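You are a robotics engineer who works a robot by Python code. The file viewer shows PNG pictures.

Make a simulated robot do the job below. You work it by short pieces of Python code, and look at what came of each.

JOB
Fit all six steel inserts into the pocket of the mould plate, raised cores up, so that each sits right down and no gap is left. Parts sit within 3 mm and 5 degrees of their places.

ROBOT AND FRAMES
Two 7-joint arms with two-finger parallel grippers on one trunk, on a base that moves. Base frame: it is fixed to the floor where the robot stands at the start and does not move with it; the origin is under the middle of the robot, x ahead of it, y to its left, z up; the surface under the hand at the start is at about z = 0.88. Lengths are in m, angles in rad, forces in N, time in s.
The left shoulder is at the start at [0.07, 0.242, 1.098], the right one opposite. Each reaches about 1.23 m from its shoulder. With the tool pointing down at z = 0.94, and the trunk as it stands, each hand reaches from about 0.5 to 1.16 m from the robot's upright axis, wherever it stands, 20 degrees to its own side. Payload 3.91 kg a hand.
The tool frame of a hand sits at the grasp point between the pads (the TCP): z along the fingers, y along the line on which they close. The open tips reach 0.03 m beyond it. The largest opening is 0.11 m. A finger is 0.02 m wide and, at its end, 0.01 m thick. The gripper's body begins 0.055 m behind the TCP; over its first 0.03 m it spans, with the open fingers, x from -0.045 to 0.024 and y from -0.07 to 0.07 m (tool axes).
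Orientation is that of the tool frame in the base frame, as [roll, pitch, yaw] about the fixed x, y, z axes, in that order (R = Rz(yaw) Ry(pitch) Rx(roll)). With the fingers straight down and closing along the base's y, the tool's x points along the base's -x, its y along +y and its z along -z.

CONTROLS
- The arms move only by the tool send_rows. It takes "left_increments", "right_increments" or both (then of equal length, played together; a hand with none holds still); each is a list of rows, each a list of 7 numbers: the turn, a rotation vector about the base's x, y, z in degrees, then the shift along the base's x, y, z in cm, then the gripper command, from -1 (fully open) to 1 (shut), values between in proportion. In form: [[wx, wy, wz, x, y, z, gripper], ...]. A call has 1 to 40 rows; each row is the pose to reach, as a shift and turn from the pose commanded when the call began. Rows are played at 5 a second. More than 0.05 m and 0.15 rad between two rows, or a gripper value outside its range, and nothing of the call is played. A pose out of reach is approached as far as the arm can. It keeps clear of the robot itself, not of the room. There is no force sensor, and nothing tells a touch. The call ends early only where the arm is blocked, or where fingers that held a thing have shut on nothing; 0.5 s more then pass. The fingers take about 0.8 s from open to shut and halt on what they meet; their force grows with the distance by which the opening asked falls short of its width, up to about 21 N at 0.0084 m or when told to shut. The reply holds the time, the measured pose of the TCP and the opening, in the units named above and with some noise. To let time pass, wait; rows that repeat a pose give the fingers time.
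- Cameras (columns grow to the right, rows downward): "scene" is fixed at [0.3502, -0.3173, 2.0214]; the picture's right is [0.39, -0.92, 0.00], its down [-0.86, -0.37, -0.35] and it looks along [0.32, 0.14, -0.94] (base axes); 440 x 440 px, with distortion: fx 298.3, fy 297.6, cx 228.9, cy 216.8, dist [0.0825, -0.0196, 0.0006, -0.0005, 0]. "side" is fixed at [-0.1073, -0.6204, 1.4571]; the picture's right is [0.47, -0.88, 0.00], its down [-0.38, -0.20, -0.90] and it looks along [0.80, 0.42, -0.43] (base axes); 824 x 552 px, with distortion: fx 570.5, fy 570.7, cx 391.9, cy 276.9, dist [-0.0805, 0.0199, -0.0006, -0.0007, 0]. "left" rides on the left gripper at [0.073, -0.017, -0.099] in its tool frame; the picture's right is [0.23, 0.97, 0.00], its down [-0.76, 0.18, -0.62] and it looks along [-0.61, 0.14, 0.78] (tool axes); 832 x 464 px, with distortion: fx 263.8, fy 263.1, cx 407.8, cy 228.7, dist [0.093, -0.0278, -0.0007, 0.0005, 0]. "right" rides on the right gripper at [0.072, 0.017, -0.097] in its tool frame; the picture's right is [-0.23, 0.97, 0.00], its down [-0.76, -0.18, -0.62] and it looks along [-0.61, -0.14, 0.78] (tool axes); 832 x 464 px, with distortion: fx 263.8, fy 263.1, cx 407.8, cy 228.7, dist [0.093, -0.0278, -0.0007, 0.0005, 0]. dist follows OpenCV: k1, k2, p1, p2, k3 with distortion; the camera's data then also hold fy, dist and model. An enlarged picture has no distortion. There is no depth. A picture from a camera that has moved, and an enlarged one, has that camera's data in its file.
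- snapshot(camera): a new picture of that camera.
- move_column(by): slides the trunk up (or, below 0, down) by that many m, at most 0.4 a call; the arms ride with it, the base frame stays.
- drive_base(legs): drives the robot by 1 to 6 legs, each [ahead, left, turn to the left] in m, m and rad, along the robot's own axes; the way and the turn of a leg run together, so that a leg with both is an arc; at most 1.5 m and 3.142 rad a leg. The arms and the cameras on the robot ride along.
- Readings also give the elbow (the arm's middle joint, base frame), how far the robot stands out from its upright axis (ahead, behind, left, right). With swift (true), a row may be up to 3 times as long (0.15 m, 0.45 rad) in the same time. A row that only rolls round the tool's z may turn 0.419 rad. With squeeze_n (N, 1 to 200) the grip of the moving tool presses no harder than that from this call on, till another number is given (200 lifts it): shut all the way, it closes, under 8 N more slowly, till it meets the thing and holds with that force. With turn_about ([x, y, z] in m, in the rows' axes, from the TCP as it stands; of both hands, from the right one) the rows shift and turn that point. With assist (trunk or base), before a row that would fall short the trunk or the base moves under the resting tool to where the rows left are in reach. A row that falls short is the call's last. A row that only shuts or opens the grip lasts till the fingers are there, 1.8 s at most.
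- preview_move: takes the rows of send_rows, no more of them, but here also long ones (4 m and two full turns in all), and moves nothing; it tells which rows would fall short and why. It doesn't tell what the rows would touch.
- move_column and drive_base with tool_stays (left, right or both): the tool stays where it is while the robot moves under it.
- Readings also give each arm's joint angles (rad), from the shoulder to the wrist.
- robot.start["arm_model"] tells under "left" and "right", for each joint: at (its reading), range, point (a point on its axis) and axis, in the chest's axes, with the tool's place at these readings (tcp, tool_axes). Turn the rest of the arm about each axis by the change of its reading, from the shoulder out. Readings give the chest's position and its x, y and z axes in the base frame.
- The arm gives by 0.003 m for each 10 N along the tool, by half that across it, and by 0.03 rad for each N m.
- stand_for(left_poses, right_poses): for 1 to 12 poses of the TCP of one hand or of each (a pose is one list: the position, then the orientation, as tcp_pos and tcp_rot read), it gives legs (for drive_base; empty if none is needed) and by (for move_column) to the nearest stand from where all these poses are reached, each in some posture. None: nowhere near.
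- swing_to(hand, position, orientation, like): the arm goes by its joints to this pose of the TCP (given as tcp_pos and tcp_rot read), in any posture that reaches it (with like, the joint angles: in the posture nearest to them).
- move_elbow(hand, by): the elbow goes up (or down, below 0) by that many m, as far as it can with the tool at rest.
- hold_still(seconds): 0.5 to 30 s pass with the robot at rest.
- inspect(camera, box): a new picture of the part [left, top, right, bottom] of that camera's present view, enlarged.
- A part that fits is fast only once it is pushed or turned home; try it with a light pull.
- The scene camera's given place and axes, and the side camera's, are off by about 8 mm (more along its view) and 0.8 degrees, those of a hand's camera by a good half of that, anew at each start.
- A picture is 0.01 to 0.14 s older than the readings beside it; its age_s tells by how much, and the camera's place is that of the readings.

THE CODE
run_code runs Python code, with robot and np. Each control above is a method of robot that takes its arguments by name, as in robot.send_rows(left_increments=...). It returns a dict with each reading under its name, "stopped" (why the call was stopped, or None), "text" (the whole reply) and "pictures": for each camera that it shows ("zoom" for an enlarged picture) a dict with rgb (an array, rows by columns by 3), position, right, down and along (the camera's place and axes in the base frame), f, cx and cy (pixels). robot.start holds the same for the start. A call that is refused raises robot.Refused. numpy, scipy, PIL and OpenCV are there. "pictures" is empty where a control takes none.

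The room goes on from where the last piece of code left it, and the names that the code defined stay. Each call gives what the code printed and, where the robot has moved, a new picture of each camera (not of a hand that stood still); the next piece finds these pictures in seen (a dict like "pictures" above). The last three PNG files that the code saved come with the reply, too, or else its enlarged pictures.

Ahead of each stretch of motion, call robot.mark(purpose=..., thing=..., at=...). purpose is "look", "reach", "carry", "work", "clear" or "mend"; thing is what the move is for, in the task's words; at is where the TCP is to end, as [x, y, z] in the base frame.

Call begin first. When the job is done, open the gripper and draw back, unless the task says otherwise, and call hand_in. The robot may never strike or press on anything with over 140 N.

Request:
begin()

```text
The code runs in /workdir/runs/start0.
clock: 0.0
left_tcp_pos: [0.8308, 0.1431, 1.1406]
left_tcp_rot: [3.139, -0.001, -3.142]
left_opening: 0.11
left_joint angles: [1.588, 0.567, -1.131, 1.562, 1.576, -2.014, 0.997]
left_elbow: [0.5433, 0.5032, 1.1231]
right_tcp_pos: [0.6276, -0.6066, 1.2252]
right_tcp_rot: [-3.141, -0.003, -3.141]
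right_opening: 0.1099
right_joint angles: [2.255, 1.337, -1.745, 1.737, 1.813, -2.019, 0.442]
right_elbow: [0.1995, -0.7577, 1.1946]
trunk travel left (down, up): [-0.543, 0.397]
robot x, y, heading: [0.0006, -0.002, -0.004]
stands out: [0.895, 0.27, 0.599, 0.843]
chest position: [0.0086, -0.0033, 1.0968]
chest axes: [[1.0, 0.0, -0.0089], [0.0, 1.0, 0.0028], [0.0089, -0.0028, 1.0]]
at 0 s; pictures: scene, right, left, side
```

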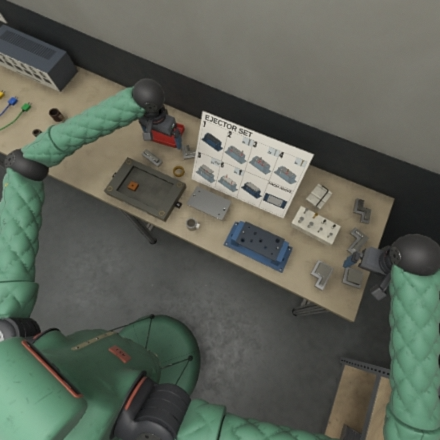

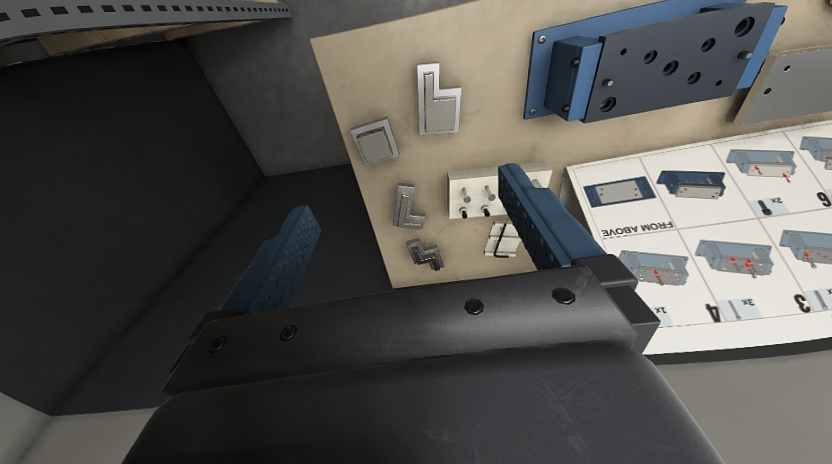

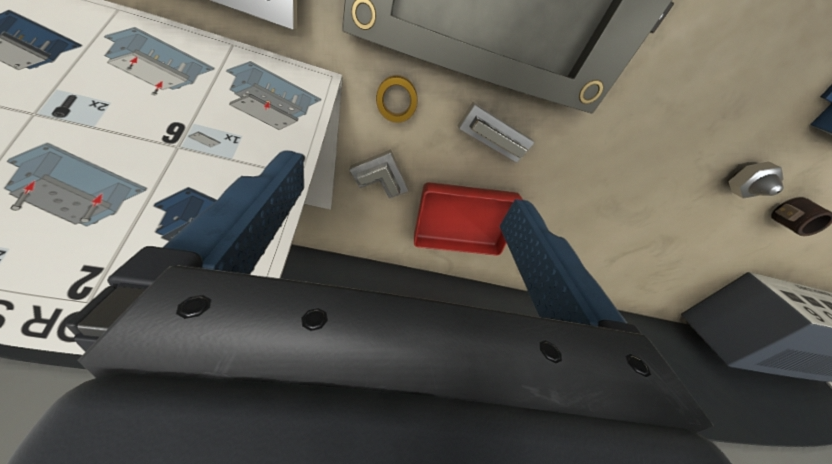

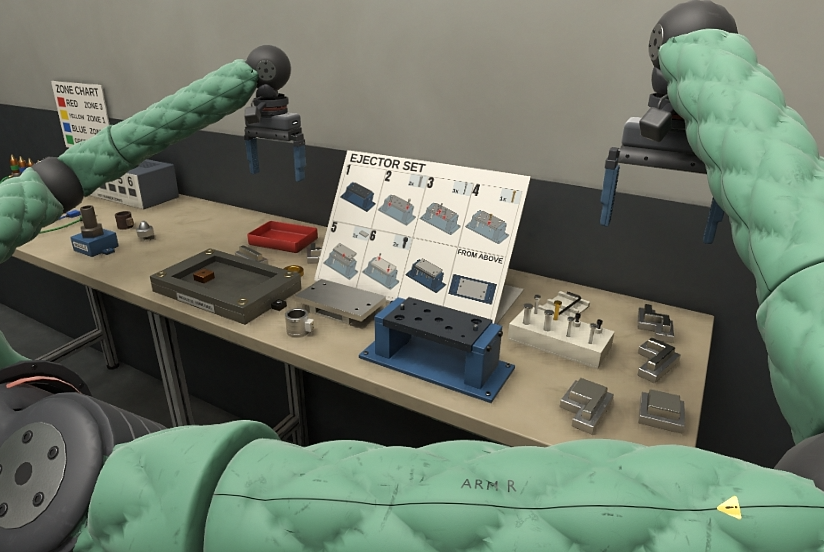

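```python
from PIL import Image
import cv2, json
print({k:(v if k not in('pictures','text') else None) for k,v in robot.start.items()})
for k,p in robot.start['pictures'].items():
    print(k,{a:(b if a!='rgb' else b.shape) for a,b in p.items()})
r=robot.inspect(camera='scene',box=[95,135,205,245]); z1=r['pictures']['zoom']; print({a:(b if a!='rgb' else b.shape) for a,b in z1.items()})
r=robot.inspect(camera='scene',box=[290,185,400,295]); z2=r['pictures']['zoom']
r=robot.inspect(camera='side',box=[135,215,335,335]); z3=r['pictures']['zoom']
```

```text
{'stopped': None, 'text': None, 'clock': 0.0, 'left_tcp_pos': [0.8308, 0.1431, 1.1406], 'left_tcp_rot': [3.139, -0.001, -3.142], 'left_opening': 0.11, 'left_joint angles': [1.588, 0.567, -1.131, 1.562, 1.576, -2.014, 0.997], 'left_elbow': [0.5433, 0.5032, 1.1231], 'right_tcp_pos': [0.6276, -0.6066, 1.2252], 'right_tcp_rot': [-3.141, -0.003, -3.141], 'right_opening': 0.1099, 'right_joint angles': [2.255, 1.337, -1.745, 1.737, 1.813, -2.019, 0.442], 'right_elbow': [0.1995, -0.7577, 1.1946], 'trunk travel left (down, up)': [-0.543, 0.397], 'robot x, y, heading': [0.0006, -0.002, -0.004], 'stands out': [0.895, 0.27, 0.599, 0.843], 'chest position': [0.0086, -0.0033, 1.0968], 'chest axes': [[1.0, 0.0, -0.0089], [0.0, 1.0, 0.0028], [0.0089, -0.0028, 1.0]], 'pictures': None, 'arm_model': {'left': {'at': [1.5879, 0.56793, -1.13185, 1.56155, 1.57568, -2.01359, 0.99658], 'range': [[-1.15192, 2.96706], [-0.40143, 2.56563], [-2.56563, 2.56563], [0.03491, 2.51327], [-2.86234, 2.86234], [-2.00713, 2.00713], [-3.00197, 3.00197]], 'point': [[0.0602, 0.159, 0.0008], [0.0602, 0.2456, 0.0006], [0.1969, 0.3329, 0.0039], [0.5336, 0.5083, 0.028], [0.6419, 0.4076, 0.0989], [0.806, 0.1507, 0.2482], [0.807, 0.1505, 0.1932]], 'axis': [[0.0, -1.0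, 0.0028], [-0.0261, 0.0028, 0.9997], [-0.8427, -0.538, -0.0205], [0.2521, -0.3608, -0.8979], [-0.4834, 0.7568, -0.4399], [-0.8395, -0.5433, -0.0121], [-0.0171, 0.0042, 0.9998]], 'slides': [False, False, False, False, False, False, False], 'tcp': [0.8093, 0.1499, 0.0582], 'tool_axes': [[-0.9999, 0.0, -0.0171], [0.0, 1.0, -0.0042], [0.0171, -0.0042, -0.9998]]}, 'right': {'at': [2.25427, 1.3371, -1.74533, 1.73625, 1.8141, -2.0197, 0.44087], 'range': [[-1.15192, 2.96706], [-0.40143, 2.56563], [-2.56563, 2.56563], [0.03491, 2.51327], [-2.86234, 2.86234], [-2.00713, 2.00713], [-3.00197, 3.00197]], 'point': [[0.0602, -0.1528, 0.0017], [0.0602, -0.2394, 0.002], [0.0891, -0.3972, 0.0264], [0.1881, -0.7568, 0.1011], [0.3288, -0.7292, 0.1808], [0.6028, -0.598, 0.3321], [0.6038, -0.5983, 0.2771]], 'axis': [[0.0, -1.0, 0.0028], [0.6383, -0.0022, -0.7698], [0.1783, -0.9724, 0.1506], [-0.4985, 0.0427, 0.8658], [0.8074, 0.3865, 0.4458], [0.4264, -0.9045, 0.0119], [0.017, -0.0051, -0.9998]], 'slides': [False, False, False, False, False, False, False], 'tcp': [0.6061, -0.599, 0.1421], 'tool_axes': [[-0.9999, 0.0002, -0.017], [0.0003, 1.0, -0.0051], [0.017, -0.0051, -0.9998]]}}}
scene {'position': array([ 0.3502, -0.3173,  2.0214]), 'right': array([ 0.3943, -0.919 ,  0.    ]), 'down': array([-0.8617, -0.3697, -0.3475]), 'along': array([ 0.3194,  0.137 , -0.9377]), 'f': 298.3, 'cx': 228.9, 'cy': 216.8, 'fy': 297.6, 'dist': array([ 0.0825, -0.0196,  0.0006, -0.0005,  0.    ]), 'model': 'radial', 'age_s': 0.063, 'rgb': (440, 440, 3)}
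right {'position': array([ 0.5564, -0.5898,  1.3234]), 'right': array([2.261e-01, 9.741e-01, 3.000e-04]), 'down': array([ 0.7622, -0.1771,  0.6226]), 'along': array([ 0.6066, -0.1405, -0.7826]), 'f': 263.8, 'cx': 407.8, 'cy': 228.7, 'fy': 263.1, 'dist': array([ 0.093 , -0.0278, -0.0007,  0.0005,  0.    ]), 'model': 'radial', 'age_s': 0.043, 'rgb': (464, 832, 3)}
left {'position': array([0.7555, 0.1266, 1.242 ]), 'right': array([-0.2273,  0.9738,  0.0018]), 'down': array([0.7625, 0.1768, 0.6224]), 'along': array([ 0.6058,  0.143 , -0.7827]), 'f': 263.8, 'cx': 407.8, 'cy': 228.7, 'fy': 263.1, 'dist': array([ 0.093 , -0.0278, -0.0007,  0.0005,  0.    ]), 'model': 'radial', 'age_s': 0.035, 'rgb': (464, 832, 3)}
side {'position': array([-0.1073, -0.6204,  1.4571]), 'right': array([ 0.469 , -0.8832,  0.    ]), 'down': array([-0.3826, -0.2031, -0.9013]), 'along': array([ 0.7961,  0.4227, -0.4332]), 'f': 570.5, 'cx': 391.9, 'cy': 276.9, 'fy': 570.7, 'dist': array([-0.0805,  0.0199, -0.0006, -0.0007,  0.    ]), 'model': 'radial', 'age_s': 0.061, 'rgb': (552, 824, 3)}
{'position': array([ 0.3502, -0.3173,  2.0214]), 'right': array([ 0.3943, -0.919 ,  0.    ]), 'down': array([-0.8617, -0.3697, -0.3475]), 'along': array([ 0.3194,  0.137 , -0.9377]), 'f': 1195.9, 'cx': 531.4, 'cy': 326.6, 'age_s': 0.063, 'rgb': (440, 440, 3)}
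at 0 s; pictures: 002_zoom.png, 003_zoom.png, 004_zoom.png
```

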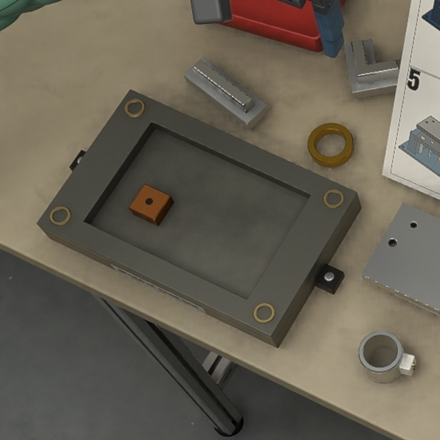

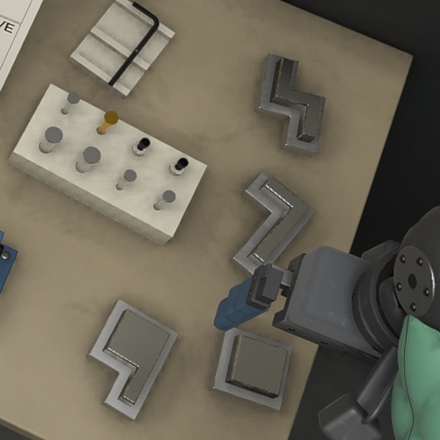

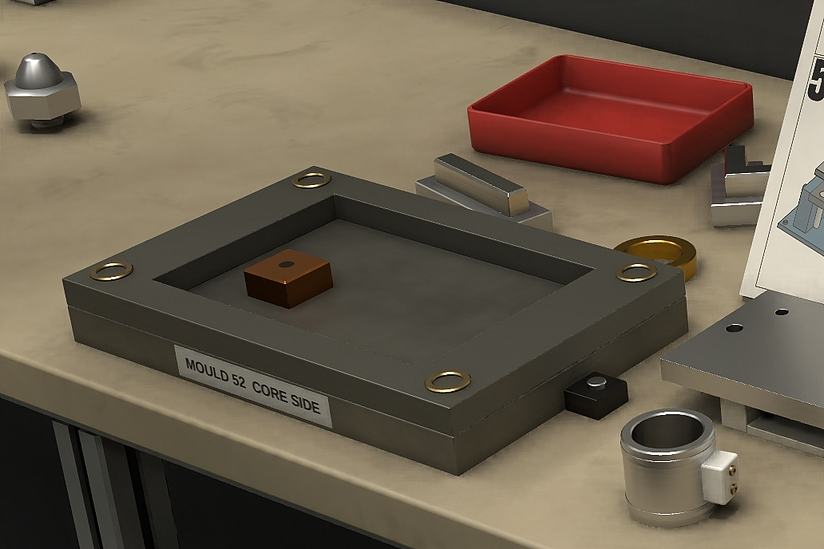

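```python
Z={}
def zoom(name,cam,box):
    r=robot.inspect(camera=cam,box=box); Z[name]=r['pictures']['zoom']; 
    Image.fromarray(Z[name]['rgb']).save(name+'.png'); return Z[name]
Z['sc_plate']=z1;Z['sc_right']=z2;Z['sd_plate']=z3
zoom('r_parts','right',[320,50,520,180])
zoom('r_parts2','right',[350,170,520,280])
zoom('l_parts','left',[330,80,560,210])
```

```text
at 0 s; pictures: r_parts.png, r_parts2.png, l_parts.png
```

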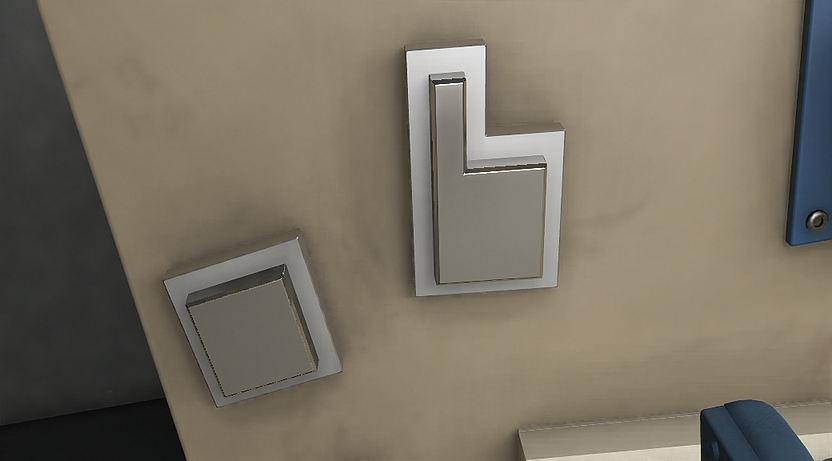

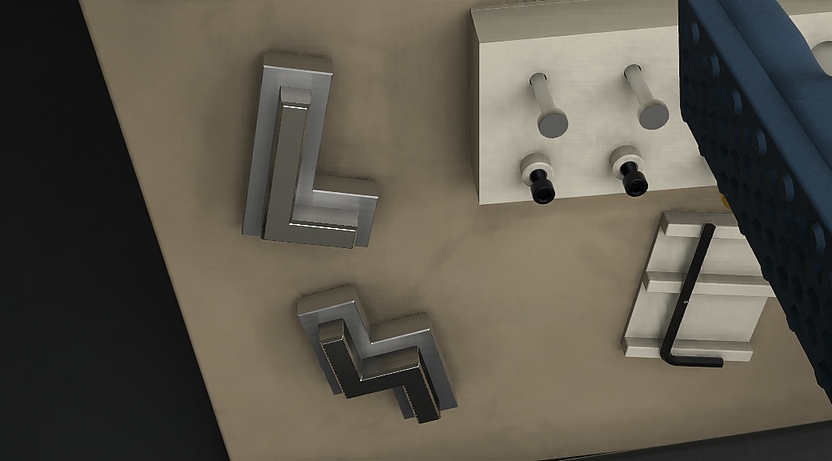

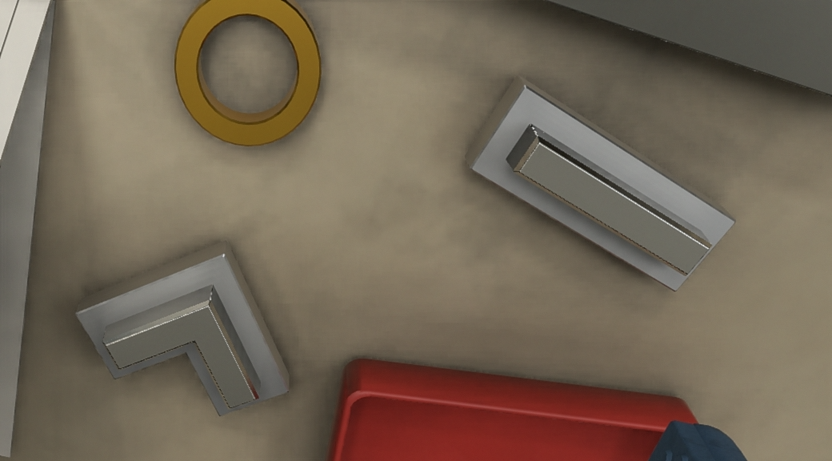

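```python
zoom('sd_parts','side',[530,345,720,445])
zoom('sd_parts2','side',[590,290,740,390])
zoom('sd_parts3','side',[220,225,340,305])
```

```text
at 0 s; pictures: sd_parts.png, sd_parts2.png, sd_parts3.png
```

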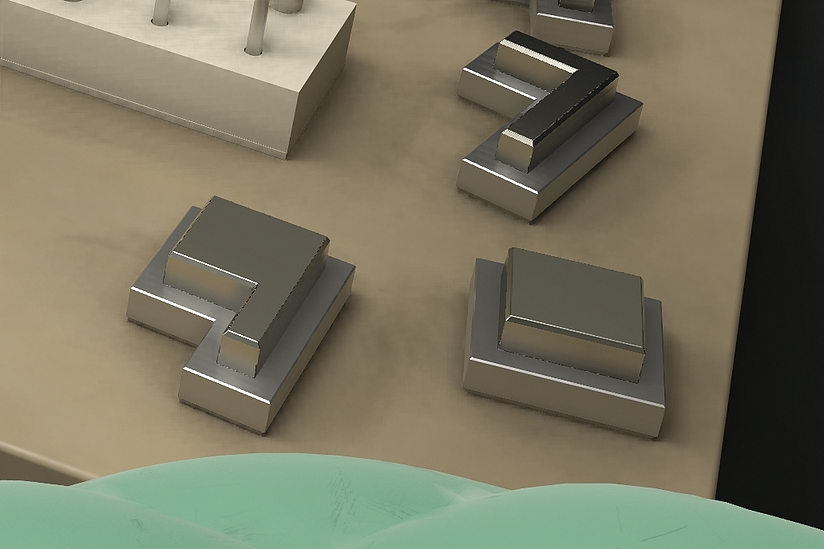

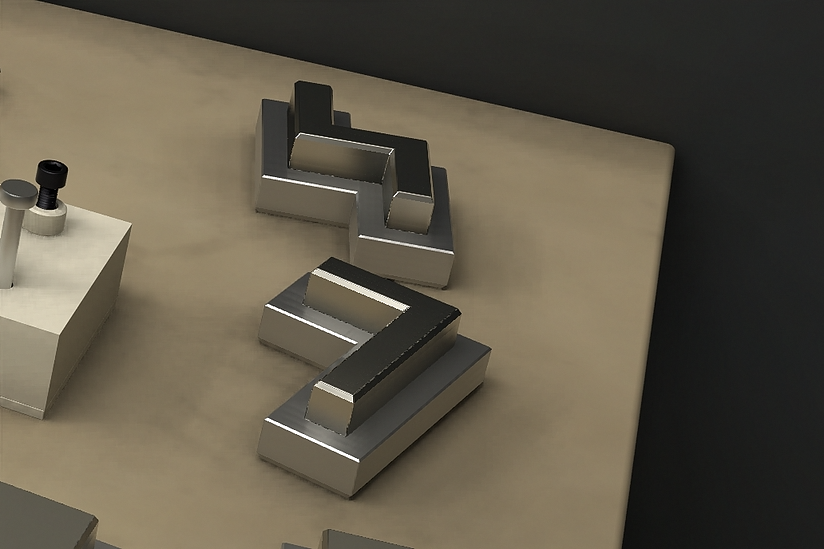

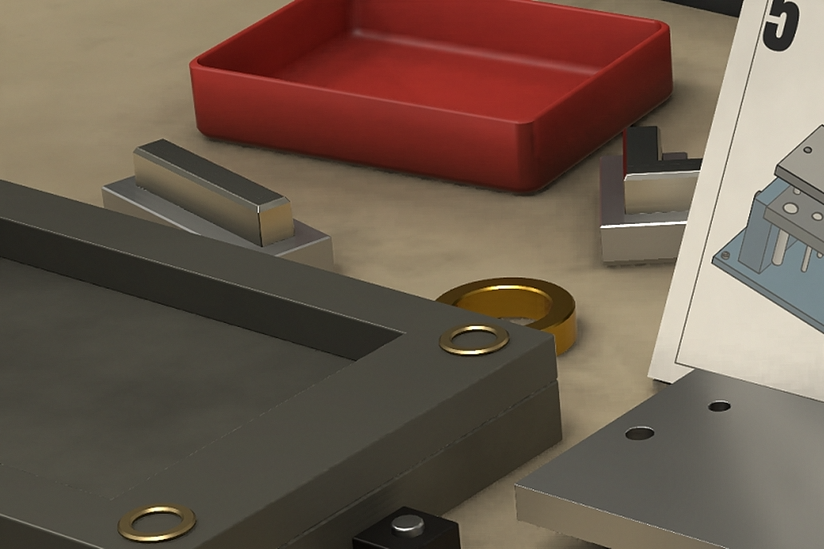

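```python
from scipy.spatial.transform import Rotation as Rot
from scipy.optimize import least_squares
def camR(p): return np.array([p['right'],p['down'],p['along']],float)
def ray(p,u,v):
    fy=p.get('fy',p['f'])
    if 'dist' in p and p['dist'] is not None:
        K=np.array([[p['f'],0,p['cx']],[0,fy,p['cy']],[0,0,1]])
        x,y=cv2.undistortPointsIter(np.array([[[u,v]]],float),K,np.array(p['dist'],float),None,None,(3,100,1e-9))[0,0]
    else: x=(u-p['cx'])/p['f']; y=(v-p['cy'])/fy
    d=camR(p).T@np.array([x,y,1.]); return np.array(p['position'],float),d/np.linalg.norm(d)
def onz(p,u,v,z):
    o,d=ray(p,u,v); return o+d*(z-o[2])/d[2]
def proj(p,X):
    X=np.atleast_2d(X); c=(X-p['position'])@camR(p).T
    x=c[:,0]/c[:,2];y=c[:,1]/c[:,2]
    if 'dist' in p and p['dist'] is not None:
        k1,k2,p1,p2,k3=p['dist'];r2=x*x+y*y;k=1+k1*r2+k2*r2*r2+k3*r2**3
        x,y=x*k+2*p1*x*y+p2*(r2+2*x*x),y*k+p1*(r2+2*y*y)+2*p2*x*y
    return np.c_[x*p['f']+p['cx'],y*p.get('fy',p['f'])+p['cy']]
def tri(obs):
    A=np.zeros((3,3));b=np.zeros(3);rs=[ray(*o) for o in obs]
    for o,d in rs:
        M=np.eye(3)-np.outer(d,d);A+=M;b+=M@o
    X=np.linalg.solve(A,b); return X,[np.linalg.norm(np.cross(X-o,d)) for o,d in rs]
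np.set_printoptions(precision=4,suppress=True)
# pocket top corners
for a,b in [((151,123),(335,196)),((313,195),(595,268)),((247,298),(427,365)),((84,223),(153,282)),((134,108),(311,180)),((333,198),(636,271)),((264,313),(447,381)),((60,215),(111,271)),((149,201),(286,264))]:
    print(tri([(z1,*a),(z3,*b)]))
zoom('l_plate','left',[330,0,690,130])
zoom('sc_plate2','scene',[105,150,190,225])
zoom('sd_plate2','side',[160,240,300,333])
```

```text
(array([0.7677, 0.2988, 0.9326]), [np.float64(0.007574932031460931), np.float64(0.007574932031461026)])
(array([0.7593, 0.1067, 0.9337]), [np.float64(0.007786508813876235), np.float64(0.007786508813876426)])
(array([0.6353, 0.115 , 0.9309]), [np.float64(0.006003670818494205), np.float64(0.006003670818494419)])
(array([0.6413, 0.3055, 0.9303]), [np.float64(0.008019646384655384), np.float64(0.008019646384655419)])
(array([0.775 , 0.323 , 0.9349]), [np.float64(0.008121212635360251), np.float64(0.008121212635360447)])
(array([0.7648, 0.0855, 0.9344]), [np.float64(0.006543555438569399), np.float64(0.006543555438569475)])
(array([0.6269, 0.0931, 0.9316]), [np.float64(0.007292612410105495), np.float64(0.007292612410105602)])
(array([0.6384, 0.3319, 0.932 ]), [np.float64(0.008778703924065758), np.float64(0.008778703924065928)])
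(array([0.688 , 0.2567, 0.9323]), [np.float64(0.008159973295539814), np.float64(0.008159973295539988)])
at 0 s; pictures: l_plate.png, sc_plate2.png, sd_plate2.png
```

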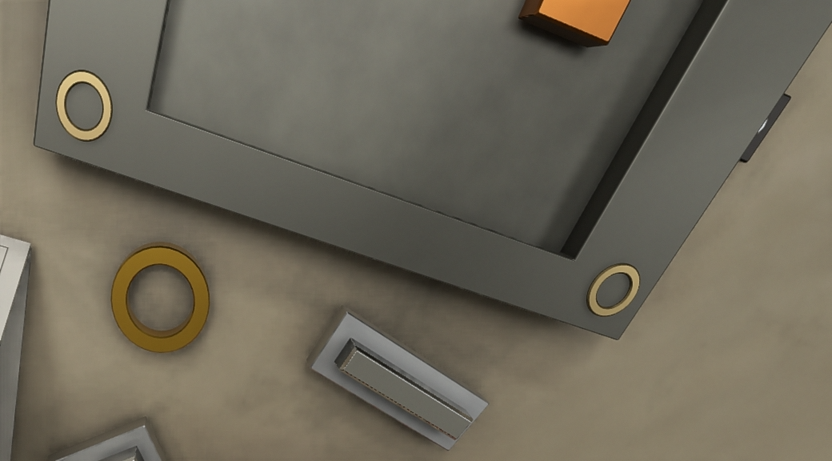

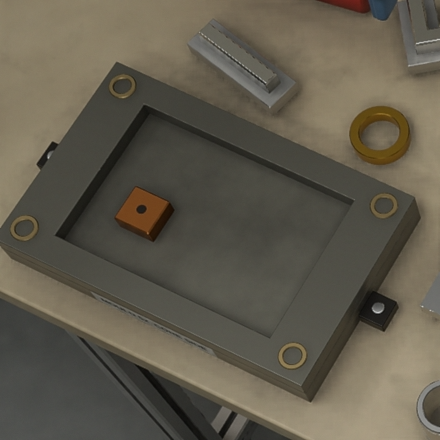

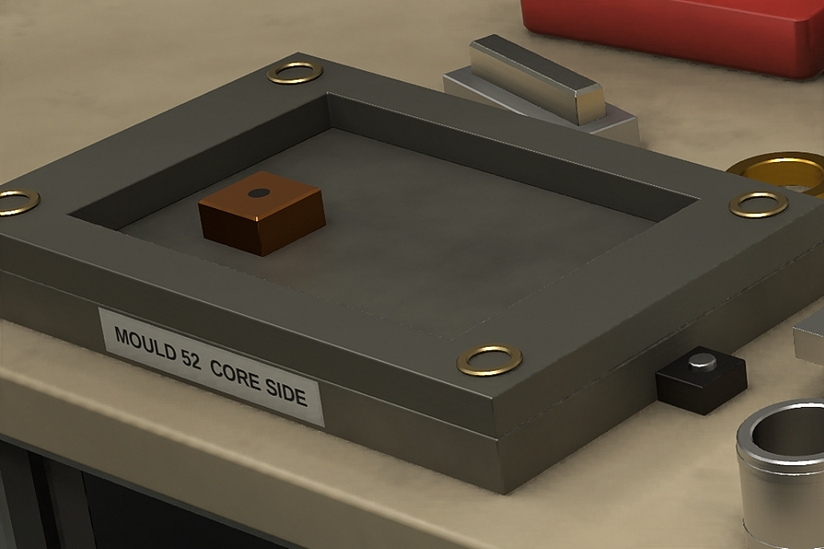

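```python
for i in range(4):
    r=robot.snapshot(camera='left')
    print({k:v for k,v in r.items() if k not in('pictures','text')}); p=r['pictures']['left']; print(p['position'],p['along'],p['right'])
print(r['text'])
import inspect as _i
print([m for m in dir(robot) if not m.startswith('_')])
```

```text
{'stopped': None, 'taken': ''}
[0.7555 0.1266 1.242 ] [ 0.6058  0.143  -0.7827] [-0.2273  0.9738  0.0018]
{'stopped': None, 'taken': ''}
[0.7555 0.1266 1.242 ] [ 0.6058  0.143  -0.7827] [-0.2273  0.9738  0.0018]
{'stopped': None, 'taken': ''}
[0.7555 0.1266 1.242 ] [ 0.6058  0.143  -0.7827] [-0.2273  0.9738  0.0018]
{'stopped': None, 'taken': ''}
[0.7555 0.1266 1.242 ] [ 0.6058  0.143  -0.7827] [-0.2273  0.9738  0.0018]
taken
['Refused', 'start']
at 0 s; pictures: none, as the robot has not moved
```

```python
def adj(p,d):
    q=dict(p); R=Rot.from_rotvec(d[3:]).as_matrix()
    q['position']=np.array(p['position'])+d[:3]
    for k in('right','down','along'): q[k]=R@np.array(p[k])
    return q
camof=lambda n:{'sc':0,'sd':1,'l':2,'r':3}[n.split('_')[0]]
OBS={
'pFL':('T',[('sc_plate2',146,105),('sd_plate2',327,92),('l_plate',576,259)]),
'pFR':('T',[('sc_plate2',355,201),('sd_plate2',701,198),('l_plate',147,109)]),
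'pNL':('T',[('sc_plate2',56,236),('sd_plate2',66,215)]),
'pNR':('T',[('sc_plate2',268,337),('sd_plate2',453,342)]),
'rFL':('R',[('sc_plate2',122,86),('sd_plate2',295,72),('l_plate',614,290)]),
'rFR':('R',[('sc_plate2',384,205),('sd_plate2',758,203),('l_plate',84,105)]),
'rNR':('R',[('sc_plate2',292,356),('sd_plate2',490,359)]),
'rNL':('R',[('sc_plate2',24,228),('sd_plate',111,270.5)]),
'oFL':('T',[('sc_plate2',118,62),('sd_plate2',298,53),('l_plate',619,339)]),
'oFR':('T',[('sc_plate2',416,196),('sd_plate',682,268),('l_plate',34,145)]),
'cu':('C',[('sc_plate2',141.5,209),('sd_plate2',259,192.5)]),
'PA':('F',[('r_parts',405,51),('sd_parts',269,403),('sc_right',132,420)]),
'PB':('F',[('r_parts',485,45),('sd_parts',182,369),('sc_right',103,406)]),
'PC':('F',[('r_parts',485,136),('sd_parts',217,320),('sc_right',118,372)]),
'PD':('F',[('r_parts',565,131),('sd_parts',131,288),('sc_right',89,355)]),
'PE':('F',[('r_parts',557,287),('sd_parts',194,207),('sc_right',120,299)]),
'PF':('F',[('r_parts',416,296),('sd_parts',355,266),('sc_right',178,331)]),
'Oa':('F',[('r_parts',163,281),('sd_parts',665,406),('sc_right',280,409)]),
'Ob':('F',[('r_parts',299,238),('sd_parts',470,358),('sc_right',215,388)]),
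'Oc':('F',[('r_parts',342,371),('sd_parts',476,259)]),
'Od':('F',[('r_parts',217,407),('sd_parts',662,299),('sc_right',293,346)]),
'La':('F',[('r_parts2',263,66),('sd_parts2',359,461)]),
'Lb':('F',[('r_parts2',332,73),('sd_parts2',265,418),('sc_right',234,258)]),
'Lc':('F',[('r_parts2',313,190),('sd_parts2',357,343)]),
'Ld':('F',[('r_parts2',377,197),('sd_parts2',265,307),('sc_right',245,190)]),
'Le':('F',[('r_parts2',368,247),('sc_right',262,170)]),
'Lf':('F',[('r_parts2',243,235),('sd_parts2',491,349),('sc_right',316,211)]),
'Sa':('F',[('r_parts2',298,316),('sd_parts2',452,253),('sc_right',317,154)]),
'Sb':('F',[('r_parts2',354,301),('sd_parts2',359,236),('sc_right',286,147)]),
'Sc':('F',[('r_parts2',371,343),('sd_parts2',357,193)]),
'Sd':('F',[('r_parts2',429,329),('sd_parts2',263,176),('sc_right',261,108)]),
'Se':('F',[('r_parts2',457,406),('sd_parts2',262,99),('sc_right',270,54)]),
'Sf':('F',[('r_parts2',405,419),('sd_parts2',350,112),('sc_right',299,60)]),
'Sh':('F',[('r_parts2',333,395),('sd_parts2',446,168),('sc_right',325,97)]),
'Ia':('F',[('l_parts',526,84),('sc_plate2',274,108)]),
'Ib':('F',[('l_parts',735,221),('sc_plate2',188,42),('sd_parts3',103,186)]),
'Ic':('F',[('l_parts',676,291),('sc_plate2',211,19)]),
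'Id':('F',[('l_parts',472,168),('sc_plate2',299,84),('sd_parts3',332,237)]),
'Va':('F',[('l_parts',224,254),('sc_plate',354,91),('sd_parts3',602,228)]),
'Vb':('F',[('l_parts',288,393),('sc_plate',345,41),('sd_parts3',600,156)]),
}
names=list(OBS); lv=['T','R','C','F']
x0=np.r_[np.zeros(24),[.925,.926,.925,.896],np.concatenate([onz(Z[OBS[n][1][0][0]],*OBS[n][1][0][1:],0.9)[:2] for n in names])]
sig=np.array([[.008]*3+[.012]*3]*2+[[.004]*3+[.006]*3]*2).ravel()
def res(x):
    out=[x[:24]/sig]
    for i,n in enumerate(names):
        X=np.r_[x[28+2*i:30+2*i],x[24+lv.index(OBS[n][0])]]
        for im,u,v in OBS[n][1]:
            c=camof(im); out.append((proj(adj(Z[im],x[6*c:6*c+6]),X)[0]-[u,v])/1.2)
    return np.concatenate(out)
s=least_squares(res,x0,loss='soft_l1'); x=s.x
print(x[:24].reshape(4,6),x[24:28],np.sqrt(np.mean(s.fun**2)))
cov=np.linalg.inv(s.jac.T@s.jac); print(np.sqrt(np.diag(cov))[24:32])
PT={n:x[28+2*i:30+2*i] for i,n in enumerate(names)}
for n in names: print(n,PT[n])
D0=x[:24].reshape(4,6).copy()
for a,b in [('pFL','pFR'),('pNL','pNR'),('pFL','pNL'),('pFR','pNR'),('PA','PF'),('PE','PF'),('PA','PB'),('Oa','Ob'),('Ob','Oc'),('La','Lf'),('La','Lb'),('Ia','Ib'),('Ib','Ic'),('Va','Vb')]: print(a,b,np.linalg.norm(PT[a]-PT[b]))
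```

```text
[[-0.0015  0.0016  0.0116 -0.0054  0.0031  0.004 ]
 [ 0.007  -0.004  -0.0054 -0.0039  0.0083 -0.0035]
 [ 0.0036 -0.002  -0.0092 -0.0013 -0.0057 -0.0005]
 [-0.0085  0.0029  0.0051  0.0007  0.0033  0.0054]] [0.9135 0.9152 0.9142 0.8906] 0.7198302530311798
[0.0072 0.0072 0.0072 0.0073 0.0058 0.0058 0.0056 0.0046]
pFL [0.7768 0.3046]
pFR [0.7683 0.1104]
pNL [0.6471 0.3104]
pNR [0.6382 0.1161]
rFL [0.7838 0.3282]
rFR [0.7725 0.0867]
rNR [0.6316 0.0935]
rNL [0.6428 0.3355]
oFL [0.8022 0.3446]
oFR [0.7898 0.0685]
cu [0.694  0.2602]
PA [ 0.605  -0.5865]
PB [ 0.6094 -0.5559]
PC [ 0.6418 -0.5611]
PD [ 0.6467 -0.5291]
PE [ 0.709  -0.5394]
PF [ 0.6994 -0.6013]
Oa [ 0.6679 -0.7096]
Ob [ 0.6633 -0.6461]
Oc [ 0.7258 -0.6419]
Od [ 0.7312 -0.7056]
La [ 0.7817 -0.6588]
Lb [ 0.7923 -0.6297]
Lc [ 0.8531 -0.6521]
Ld [ 0.8634 -0.6221]
Le [ 0.893  -0.6323]
Lf [ 0.8714 -0.6923]
Sa [ 0.9306 -0.6771]
Sb [ 0.927  -0.6466]
Sc [ 0.959  -0.6433]
Sd [ 0.9558 -0.6113]
Se [ 1.0181 -0.6044]
Sf [ 1.0228 -0.6353]
Sh [ 0.9938 -0.6711]
Ia [0.8241 0.2211]
Ib [0.8509 0.3134]
Ic [0.8805 0.3053]
Id [0.8545 0.2127]
Va [0.9054 0.134 ]
Vb [0.9579 0.1713]
pFL pFR 0.19439563108637878
pNL pNR 0.1944884323584844
pFL pNL 0.12983158092196273
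pFR pNR 0.13016384817665252
PA PF 0.09558270906653818
PE PF 0.06262694238509356
PA PB 0.030910895364238487
Oa Ob 0.06361642519941257
Ob Oc 0.06267153771377802
La Lf 0.09574135850144017
La Lb 0.030980793542085182
Ia Ib 0.09604516329226191
Ib Ic 0.030604954871889918
Va Vb 0.06440690671621807
at 0 s; pictures: none, as the robot has not moved
```

```python
SH={'P':[(0,0),(1,0),(2,0),(1,1),(2,1)],'O':[(0,0),(1,0),(0,1),(1,1)],'L':[(0,0),(1,0),(2,0),(2,1)],'S':[(0,0),(1,0),(1,1),(2,1)],'I':[(0,0),(1,0),(2,0)],'V':[(0,0),(1,0),(0,1)]}
ANG0={'P':-8.9,'O':3.8,'L':-20.3,'S':5.8,'I':74,'V':-54.6}
def rotc(c,k):
    for _ in range(k): c=[(-y-1,x) for x,y in c]
    return c
free={(i,j) for i in range(4) for j in range(6)}-{(1,4)}
sols=[]
def solve(fr,left,cur):
    if not left: sols.append(dict(cur)); return
    t=min(fr)
    for n in left:
        seen_=set()
        for k in range(4):
            c=rotc(SH[n],k); m=min(c); o=(t[0]-m[0],t[1]-m[1]); cc=frozenset((a+o[0],b+o[1]) for a,b in c)
            if cc in seen_ or not cc<=fr: continue
            seen_.add(cc); solve(fr-cc,[l for l in left if l!=n],cur+[(n,(k,o,cc))])
solve(free,list(SH),[])
for s_ in sols:
    for i in range(3,-1,-1):
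        print(' '.join(next((n for n in s_ if (i,j) in s_[n][2]),'#') for j in range(5,-1,-1)))
    print({n:(v[0],v[1],round((v[0]*90-2.5-ANG0[n]+180)%360-180)) for n,v in s_.items()})
def ortho(p,c,z,w,h,res,ang=0):
    # view from above: up = +x, left = +y
    uu,vv=np.meshgrid(np.arange(int(w/res)),np.arange(int(h/res)))
    a=h/2-vv*res; b=w/2-uu*res
    X=np.stack([c[0]+a*np.cos(ang)-b*np.sin(ang),c[1]+a*np.sin(ang)+b*np.cos(ang),np.full(a.shape,z)],-1)
    m=proj(p,X.reshape(-1,3)).reshape(*a.shape,2).astype(np.float32)
    return cv2.remap(p['rgb'],m[...,0],m[...,1],cv2.INTER_CUBIC)
zoom('sc_all','scene',[95,70,400,340])
Image.fromarray(ortho(adj(Z['sc_all'],D0[0]),(0.8,-0.2),0.88,1.3,0.7,0.001)).save('top.png')
zoom('sd_mid','side',[270,130,630,420])
```

```text
P P P S S I
P P S S L I
V # O O L I
V V O O L L
{'L': (2, (3, 2), -162), 'O': (0, (0, 2), -6), 'V': (3, (0, 6), -38), 'I': (0, (1, 0), -76), 'S': (1, (4, 1), 82), 'P': (1, (4, 3), 96)}
at 0 s; pictures: sc_all.png, top.png, sd_mid.png
```

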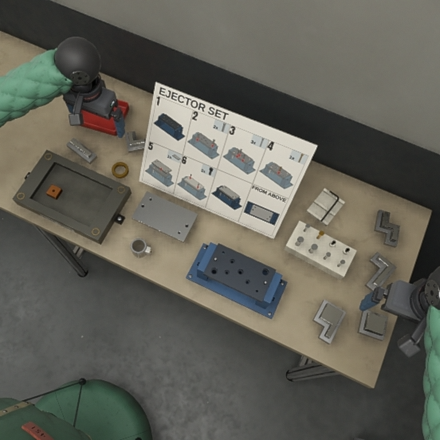

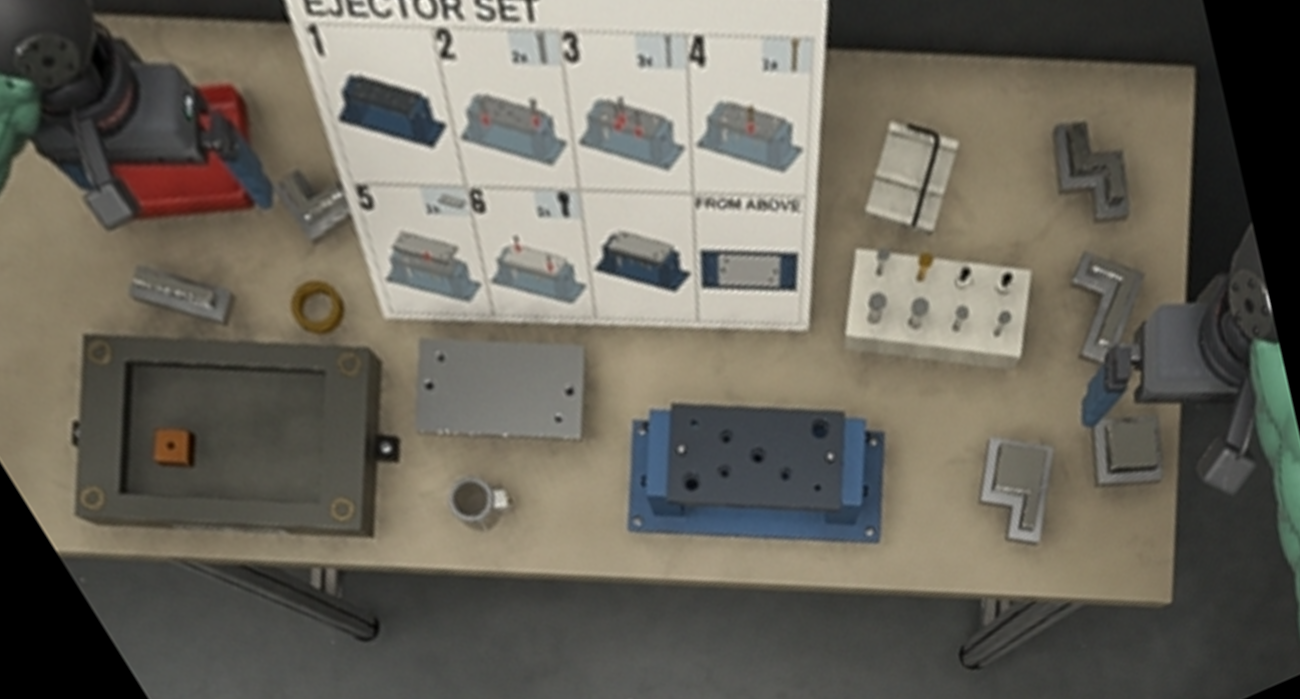

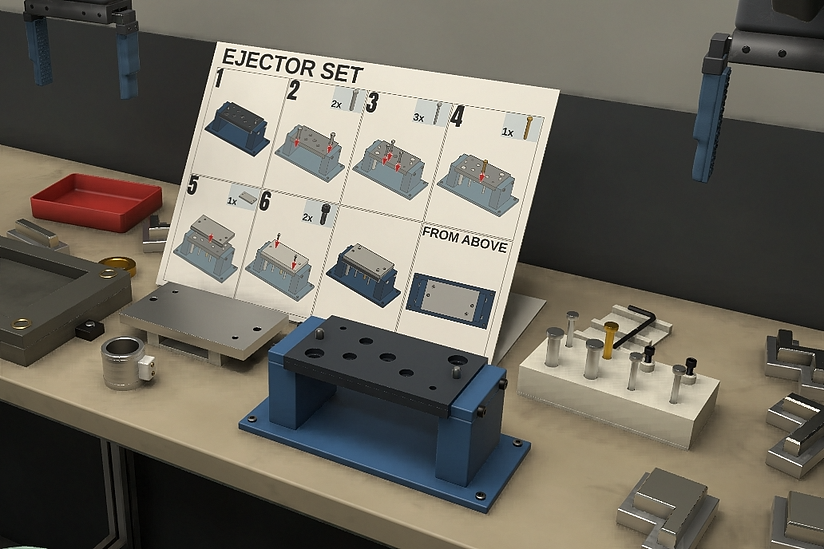

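```python
SOL=sols[0]
A=lambda n:adj(Z[n],D0[camof(n)])
for a,b in [((155,82),(217,42)),((317,147),(559,90)),((139,181),(157,288)),((283,243),(497,362))]:
    print(tri([(A('sc_all'),*a),(A('sd_mid'),*b)]))
print('jig',tri([(A('sc_all'),270,268),(A('sd_mid'),461,360)]))
def toolT(r,h):
    return np.array(r[h+'_tcp_pos']),Rot.from_euler('xyz',r[h+'_tcp_rot']).as_matrix()
def drawpts(p,X,name,col=(255,0,0)):
    im=p['rgb'].copy()
    for u,v in proj(p,X): cv2.circle(im,(int(round(u)),int(round(v))),2,col,-1)
    Image.fromarray(im).save(name+'.png')
t,R=toolT(robot.start,'left')
tips=np.array([[sx*.01,sy*(.055+d),z] for sx in(-1,1) for sy in(-1,1) for d in (0,.01) for z in (0.03,0)])
zoom('l_f1','left',[170,135,350,285]); drawpts(Z['l_f1'],tips@R.T+t,'l_f1')
zoom('l_f2','left',[470,185,650,335]); drawpts(Z['l_f2'],tips@R.T+t,'l_f2')
zoom('sd_lh','side',[200,85,350,190]); drawpts(A('sd_lh'),tips@R.T+t,'sd_lh')
```

```text
(array([0.9852, 0.0617, 1.1409]), [np.float64(9.321941377707988e-05), np.float64(9.321941377682662e-05)])
(array([ 0.967 , -0.364 ,  1.1433]), [np.float64(0.0005020646956492667), np.float64(0.00050206469564927)])
(array([0.8352, 0.066 , 0.8728]), [np.float64(0.0007514909469889773), np.float64(0.0007514909469890404)])
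(array([ 0.803 , -0.3787,  0.9098]), [np.float64(0.007277996736667726), np.float64(0.007277996736667809)])
jig (array([ 0.7071, -0.3699,  0.9595]), [np.float64(0.005033876694693838), np.float64(0.005033876694693955)])
at 0 s; pictures: l_f1.png, l_f2.png, sd_lh.png
```

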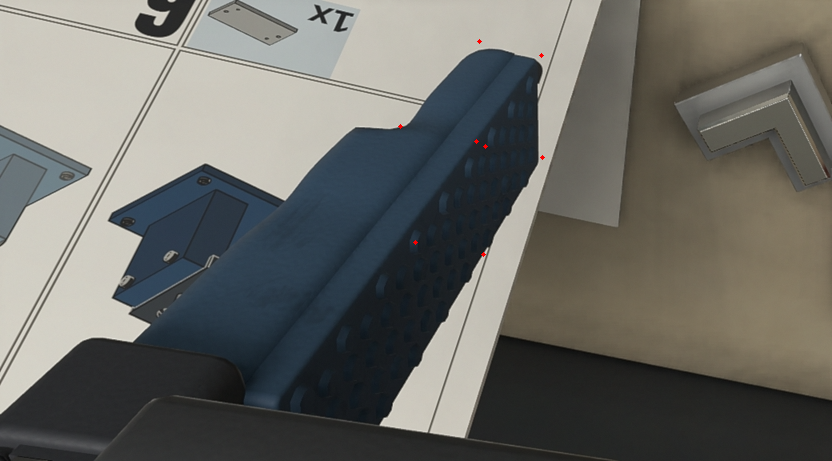

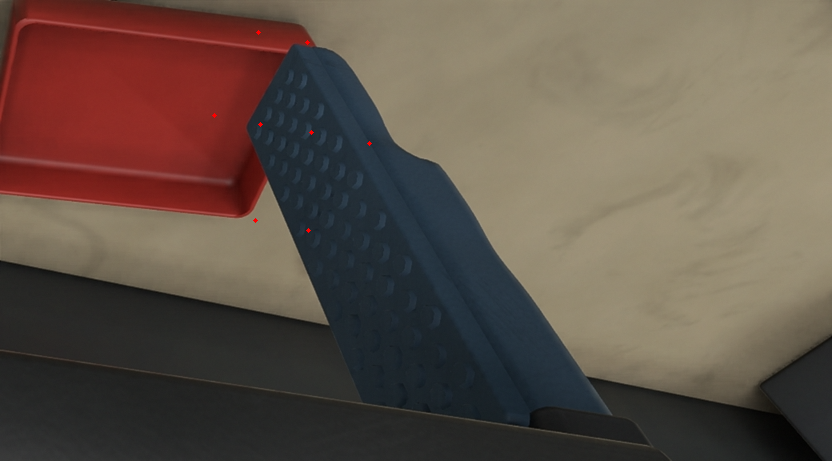

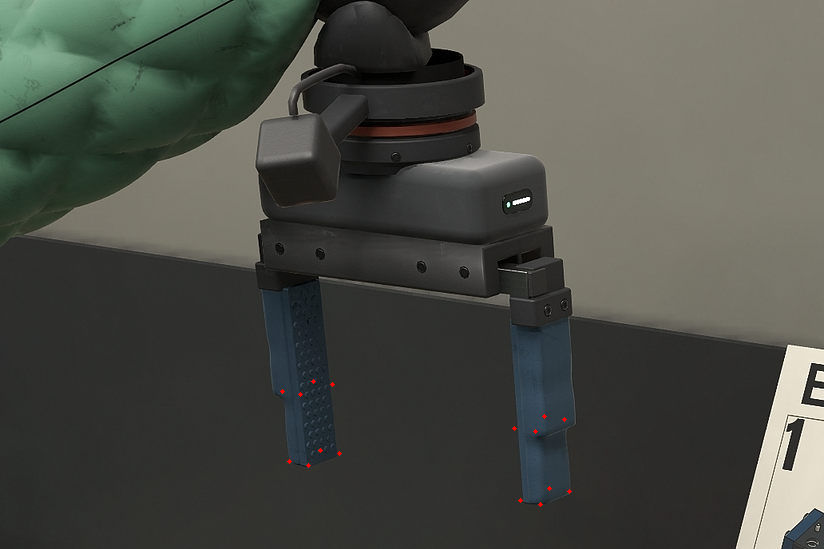

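```python
t,R=toolT(robot.start,'right')
zoom('r_f1','right',[180,190,360,340]); drawpts(Z['r_f1'],tips@R.T+t,'r_f1')
zoom('r_f2','right',[470,145,650,295]); drawpts(Z['r_f2'],tips@R.T+t,'r_f2')
zoom('sd_rh','side',[580,140,760,260]); drawpts(A('sd_rh'),tips@R.T+t,'sd_rh')
for h in('left','right'):
    t,R=toolT(robot.start,h); p=robot.start['pictures'][h]
    print(R.T@(p['position']-t), camR(p)@R)
```

```text
[ 0.0754 -0.0163 -0.1014] [[ 0.2277  0.9737  0.001 ]
 [-0.7618  0.1787 -0.6227]
 [-0.6065  0.1412  0.7825]]
[ 0.0715  0.0168 -0.098 ] [[-0.2267  0.974  -0.0016]
 [-0.7602 -0.1779 -0.6248]
 [-0.6089 -0.1404  0.7809]]
at 0 s; pictures: r_f1.png, r_f2.png, sd_rh.png
```

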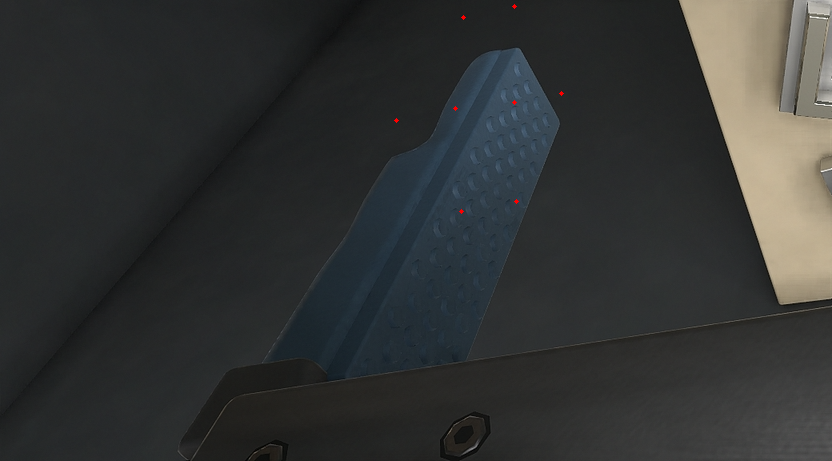

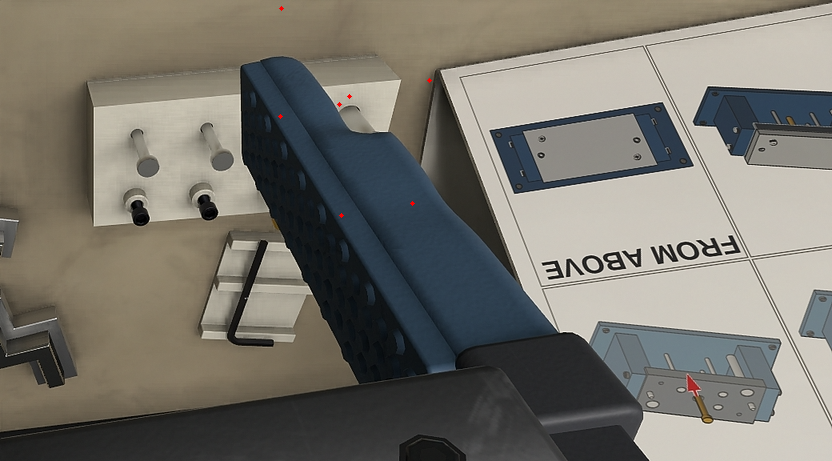

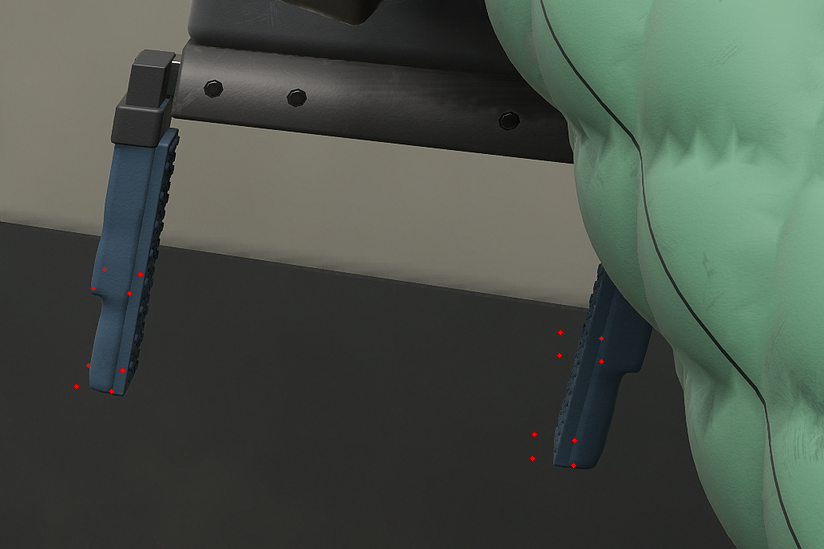

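```python
FO=[('left',1,-1,'l_f1',543,60),('left',-1,-1,'l_f1',539,162),('left',1,1,'l_f2',294,42),('left',-1,1,'l_f2',246,126),
('right',1,-1,'r_f1',519,46),('right',-1,-1,'r_f1',560,125),('right',1,1,'r_f2',240,65),('right',-1,1,'r_f2',241,162),
('left',1,1,'sd_lh',307,467),('left',-1,1,'sd_lh',338,455),('left',1,-1,'sd_lh',522,501),('right',1,1,'sd_rh',125,396),('right',1,-1,'sd_rh',554,466)]
def res2(x):
    out=[res(x[:-9])]; f=x[-9:-6]; out.append((f-[.01,.0555,.03])/[.0005,.0005,.0003]); out.append(x[-6:]/.001)
    for h,sx,sy,im,u,v in FO:
        t,R=toolT(robot.start,h); c=camof(im)
        X=R@(f*[sx,sy,1])+t+(x[-6:-3] if h=='left' else x[-3:])*(c<2)
        out.append((proj(adj(Z[im],x[6*c:6*c+6]),X)[0]-[u,v])/2)
    return np.concatenate(out)
s=least_squares(res2,np.r_[x,.01,.0555,.03,np.zeros(6)],loss='soft_l1'); x2=s.x
print(x2[:24].reshape(4,6),x2[24:28],x2[-9:],np.sqrt(np.mean(s.fun**2)),s.fun[-26:]*2)
cov=np.linalg.inv(s.jac.T@s.jac); print(np.sqrt(np.diag(cov))[12:32])
PT={n:x2[28+2*i:30+2*i] for i,n in enumerate(names)}
print({n:PT[n] for n in ['pFL','pFR','pNL','pNR','PA','Oa','La','Sa','Id','Va','Vb']})
D0=x2[:24].reshape(4,6).copy()
for a,b in [('pFL','pFR'),('pNL','pNR'),('pFL','pNL'),('pFR','pNR'),('PA','PF'),('PE','PF'),('PA','PB'),('Oa','Ob'),('Ob','Oc'),('La','Lf'),('La','Lb'),('Ia','Ib'),('Ib','Ic'),('Va','Vb')]: print(a,b,round(np.linalg.norm(PT[a]-PT[b]),4))
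zoom('sd_O','side',[625,375,700,440]); zoom('sd_P','side',[545,370,635,440]); zoom('l_V','left',[330,135,440,205])
```

```text
[[-0.0019  0.0027  0.0084 -0.0042  0.003   0.0023]
 [ 0.0089  0.0006 -0.0059 -0.0035  0.0078 -0.0049]
 [ 0.0026 -0.0022 -0.0072 -0.0027 -0.0034 -0.0023]
 [-0.0112  0.005   0.0057  0.004   0.0019  0.0045]] [0.9168 0.9185 0.9174 0.8941] [ 0.0098  0.0556  0.03   -0.0001  0.0004  0.0006 -0.0002 -0.0011 -0.0003] 0.7135494476291662 [-1.4747 -1.9025  3.4042  1.4941 -0.0438 -0.1898 -0.2566  0.8337 -1.0412
  1.7975  0.4051 -0.4145 -0.3624  0.5266  0.5068 -3.2777  0.3891 -0.5536
 -0.193   0.1045  0.4925  1.5001  0.1439  0.6459 -0.7983 -1.2951]
[0.0008 0.0007 0.001  0.0044 0.0051 0.0024 0.0006 0.0007 0.001  0.004
 0.0031 0.0021 0.0011 0.0011 0.0014 0.0011 0.0012 0.0013 0.0011 0.0009]
{'pFL': array([0.7754, 0.3032]), 'pFR': array([0.7665, 0.1099]), 'pNL': array([0.6464, 0.309 ]), 'pNR': array([0.6371, 0.1157]), 'PA': array([ 0.6025, -0.5829]), 'Oa': array([ 0.6648, -0.7052]), 'La': array([ 0.778, -0.655]), 'Sa': array([ 0.926 , -0.6733]), 'Id': array([0.8524, 0.2115]), 'Va': array([0.9029, 0.1331]), 'Vb': array([0.9551, 0.1701])}
pFL pFR 0.1935
pNL pNR 0.1936
pFL pNL 0.1291
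pFR pNR 0.1295
PA PF 0.095
PE PF 0.0623
PA PB 0.0307
Oa Ob 0.0632
Ob Oc 0.0623
La Lf 0.0951
La Lb 0.0308
Ia Ib 0.0954
Ib Ic 0.0304
Va Vb 0.064
at 0 s; pictures: sd_O.png, sd_P.png, l_V.png
```

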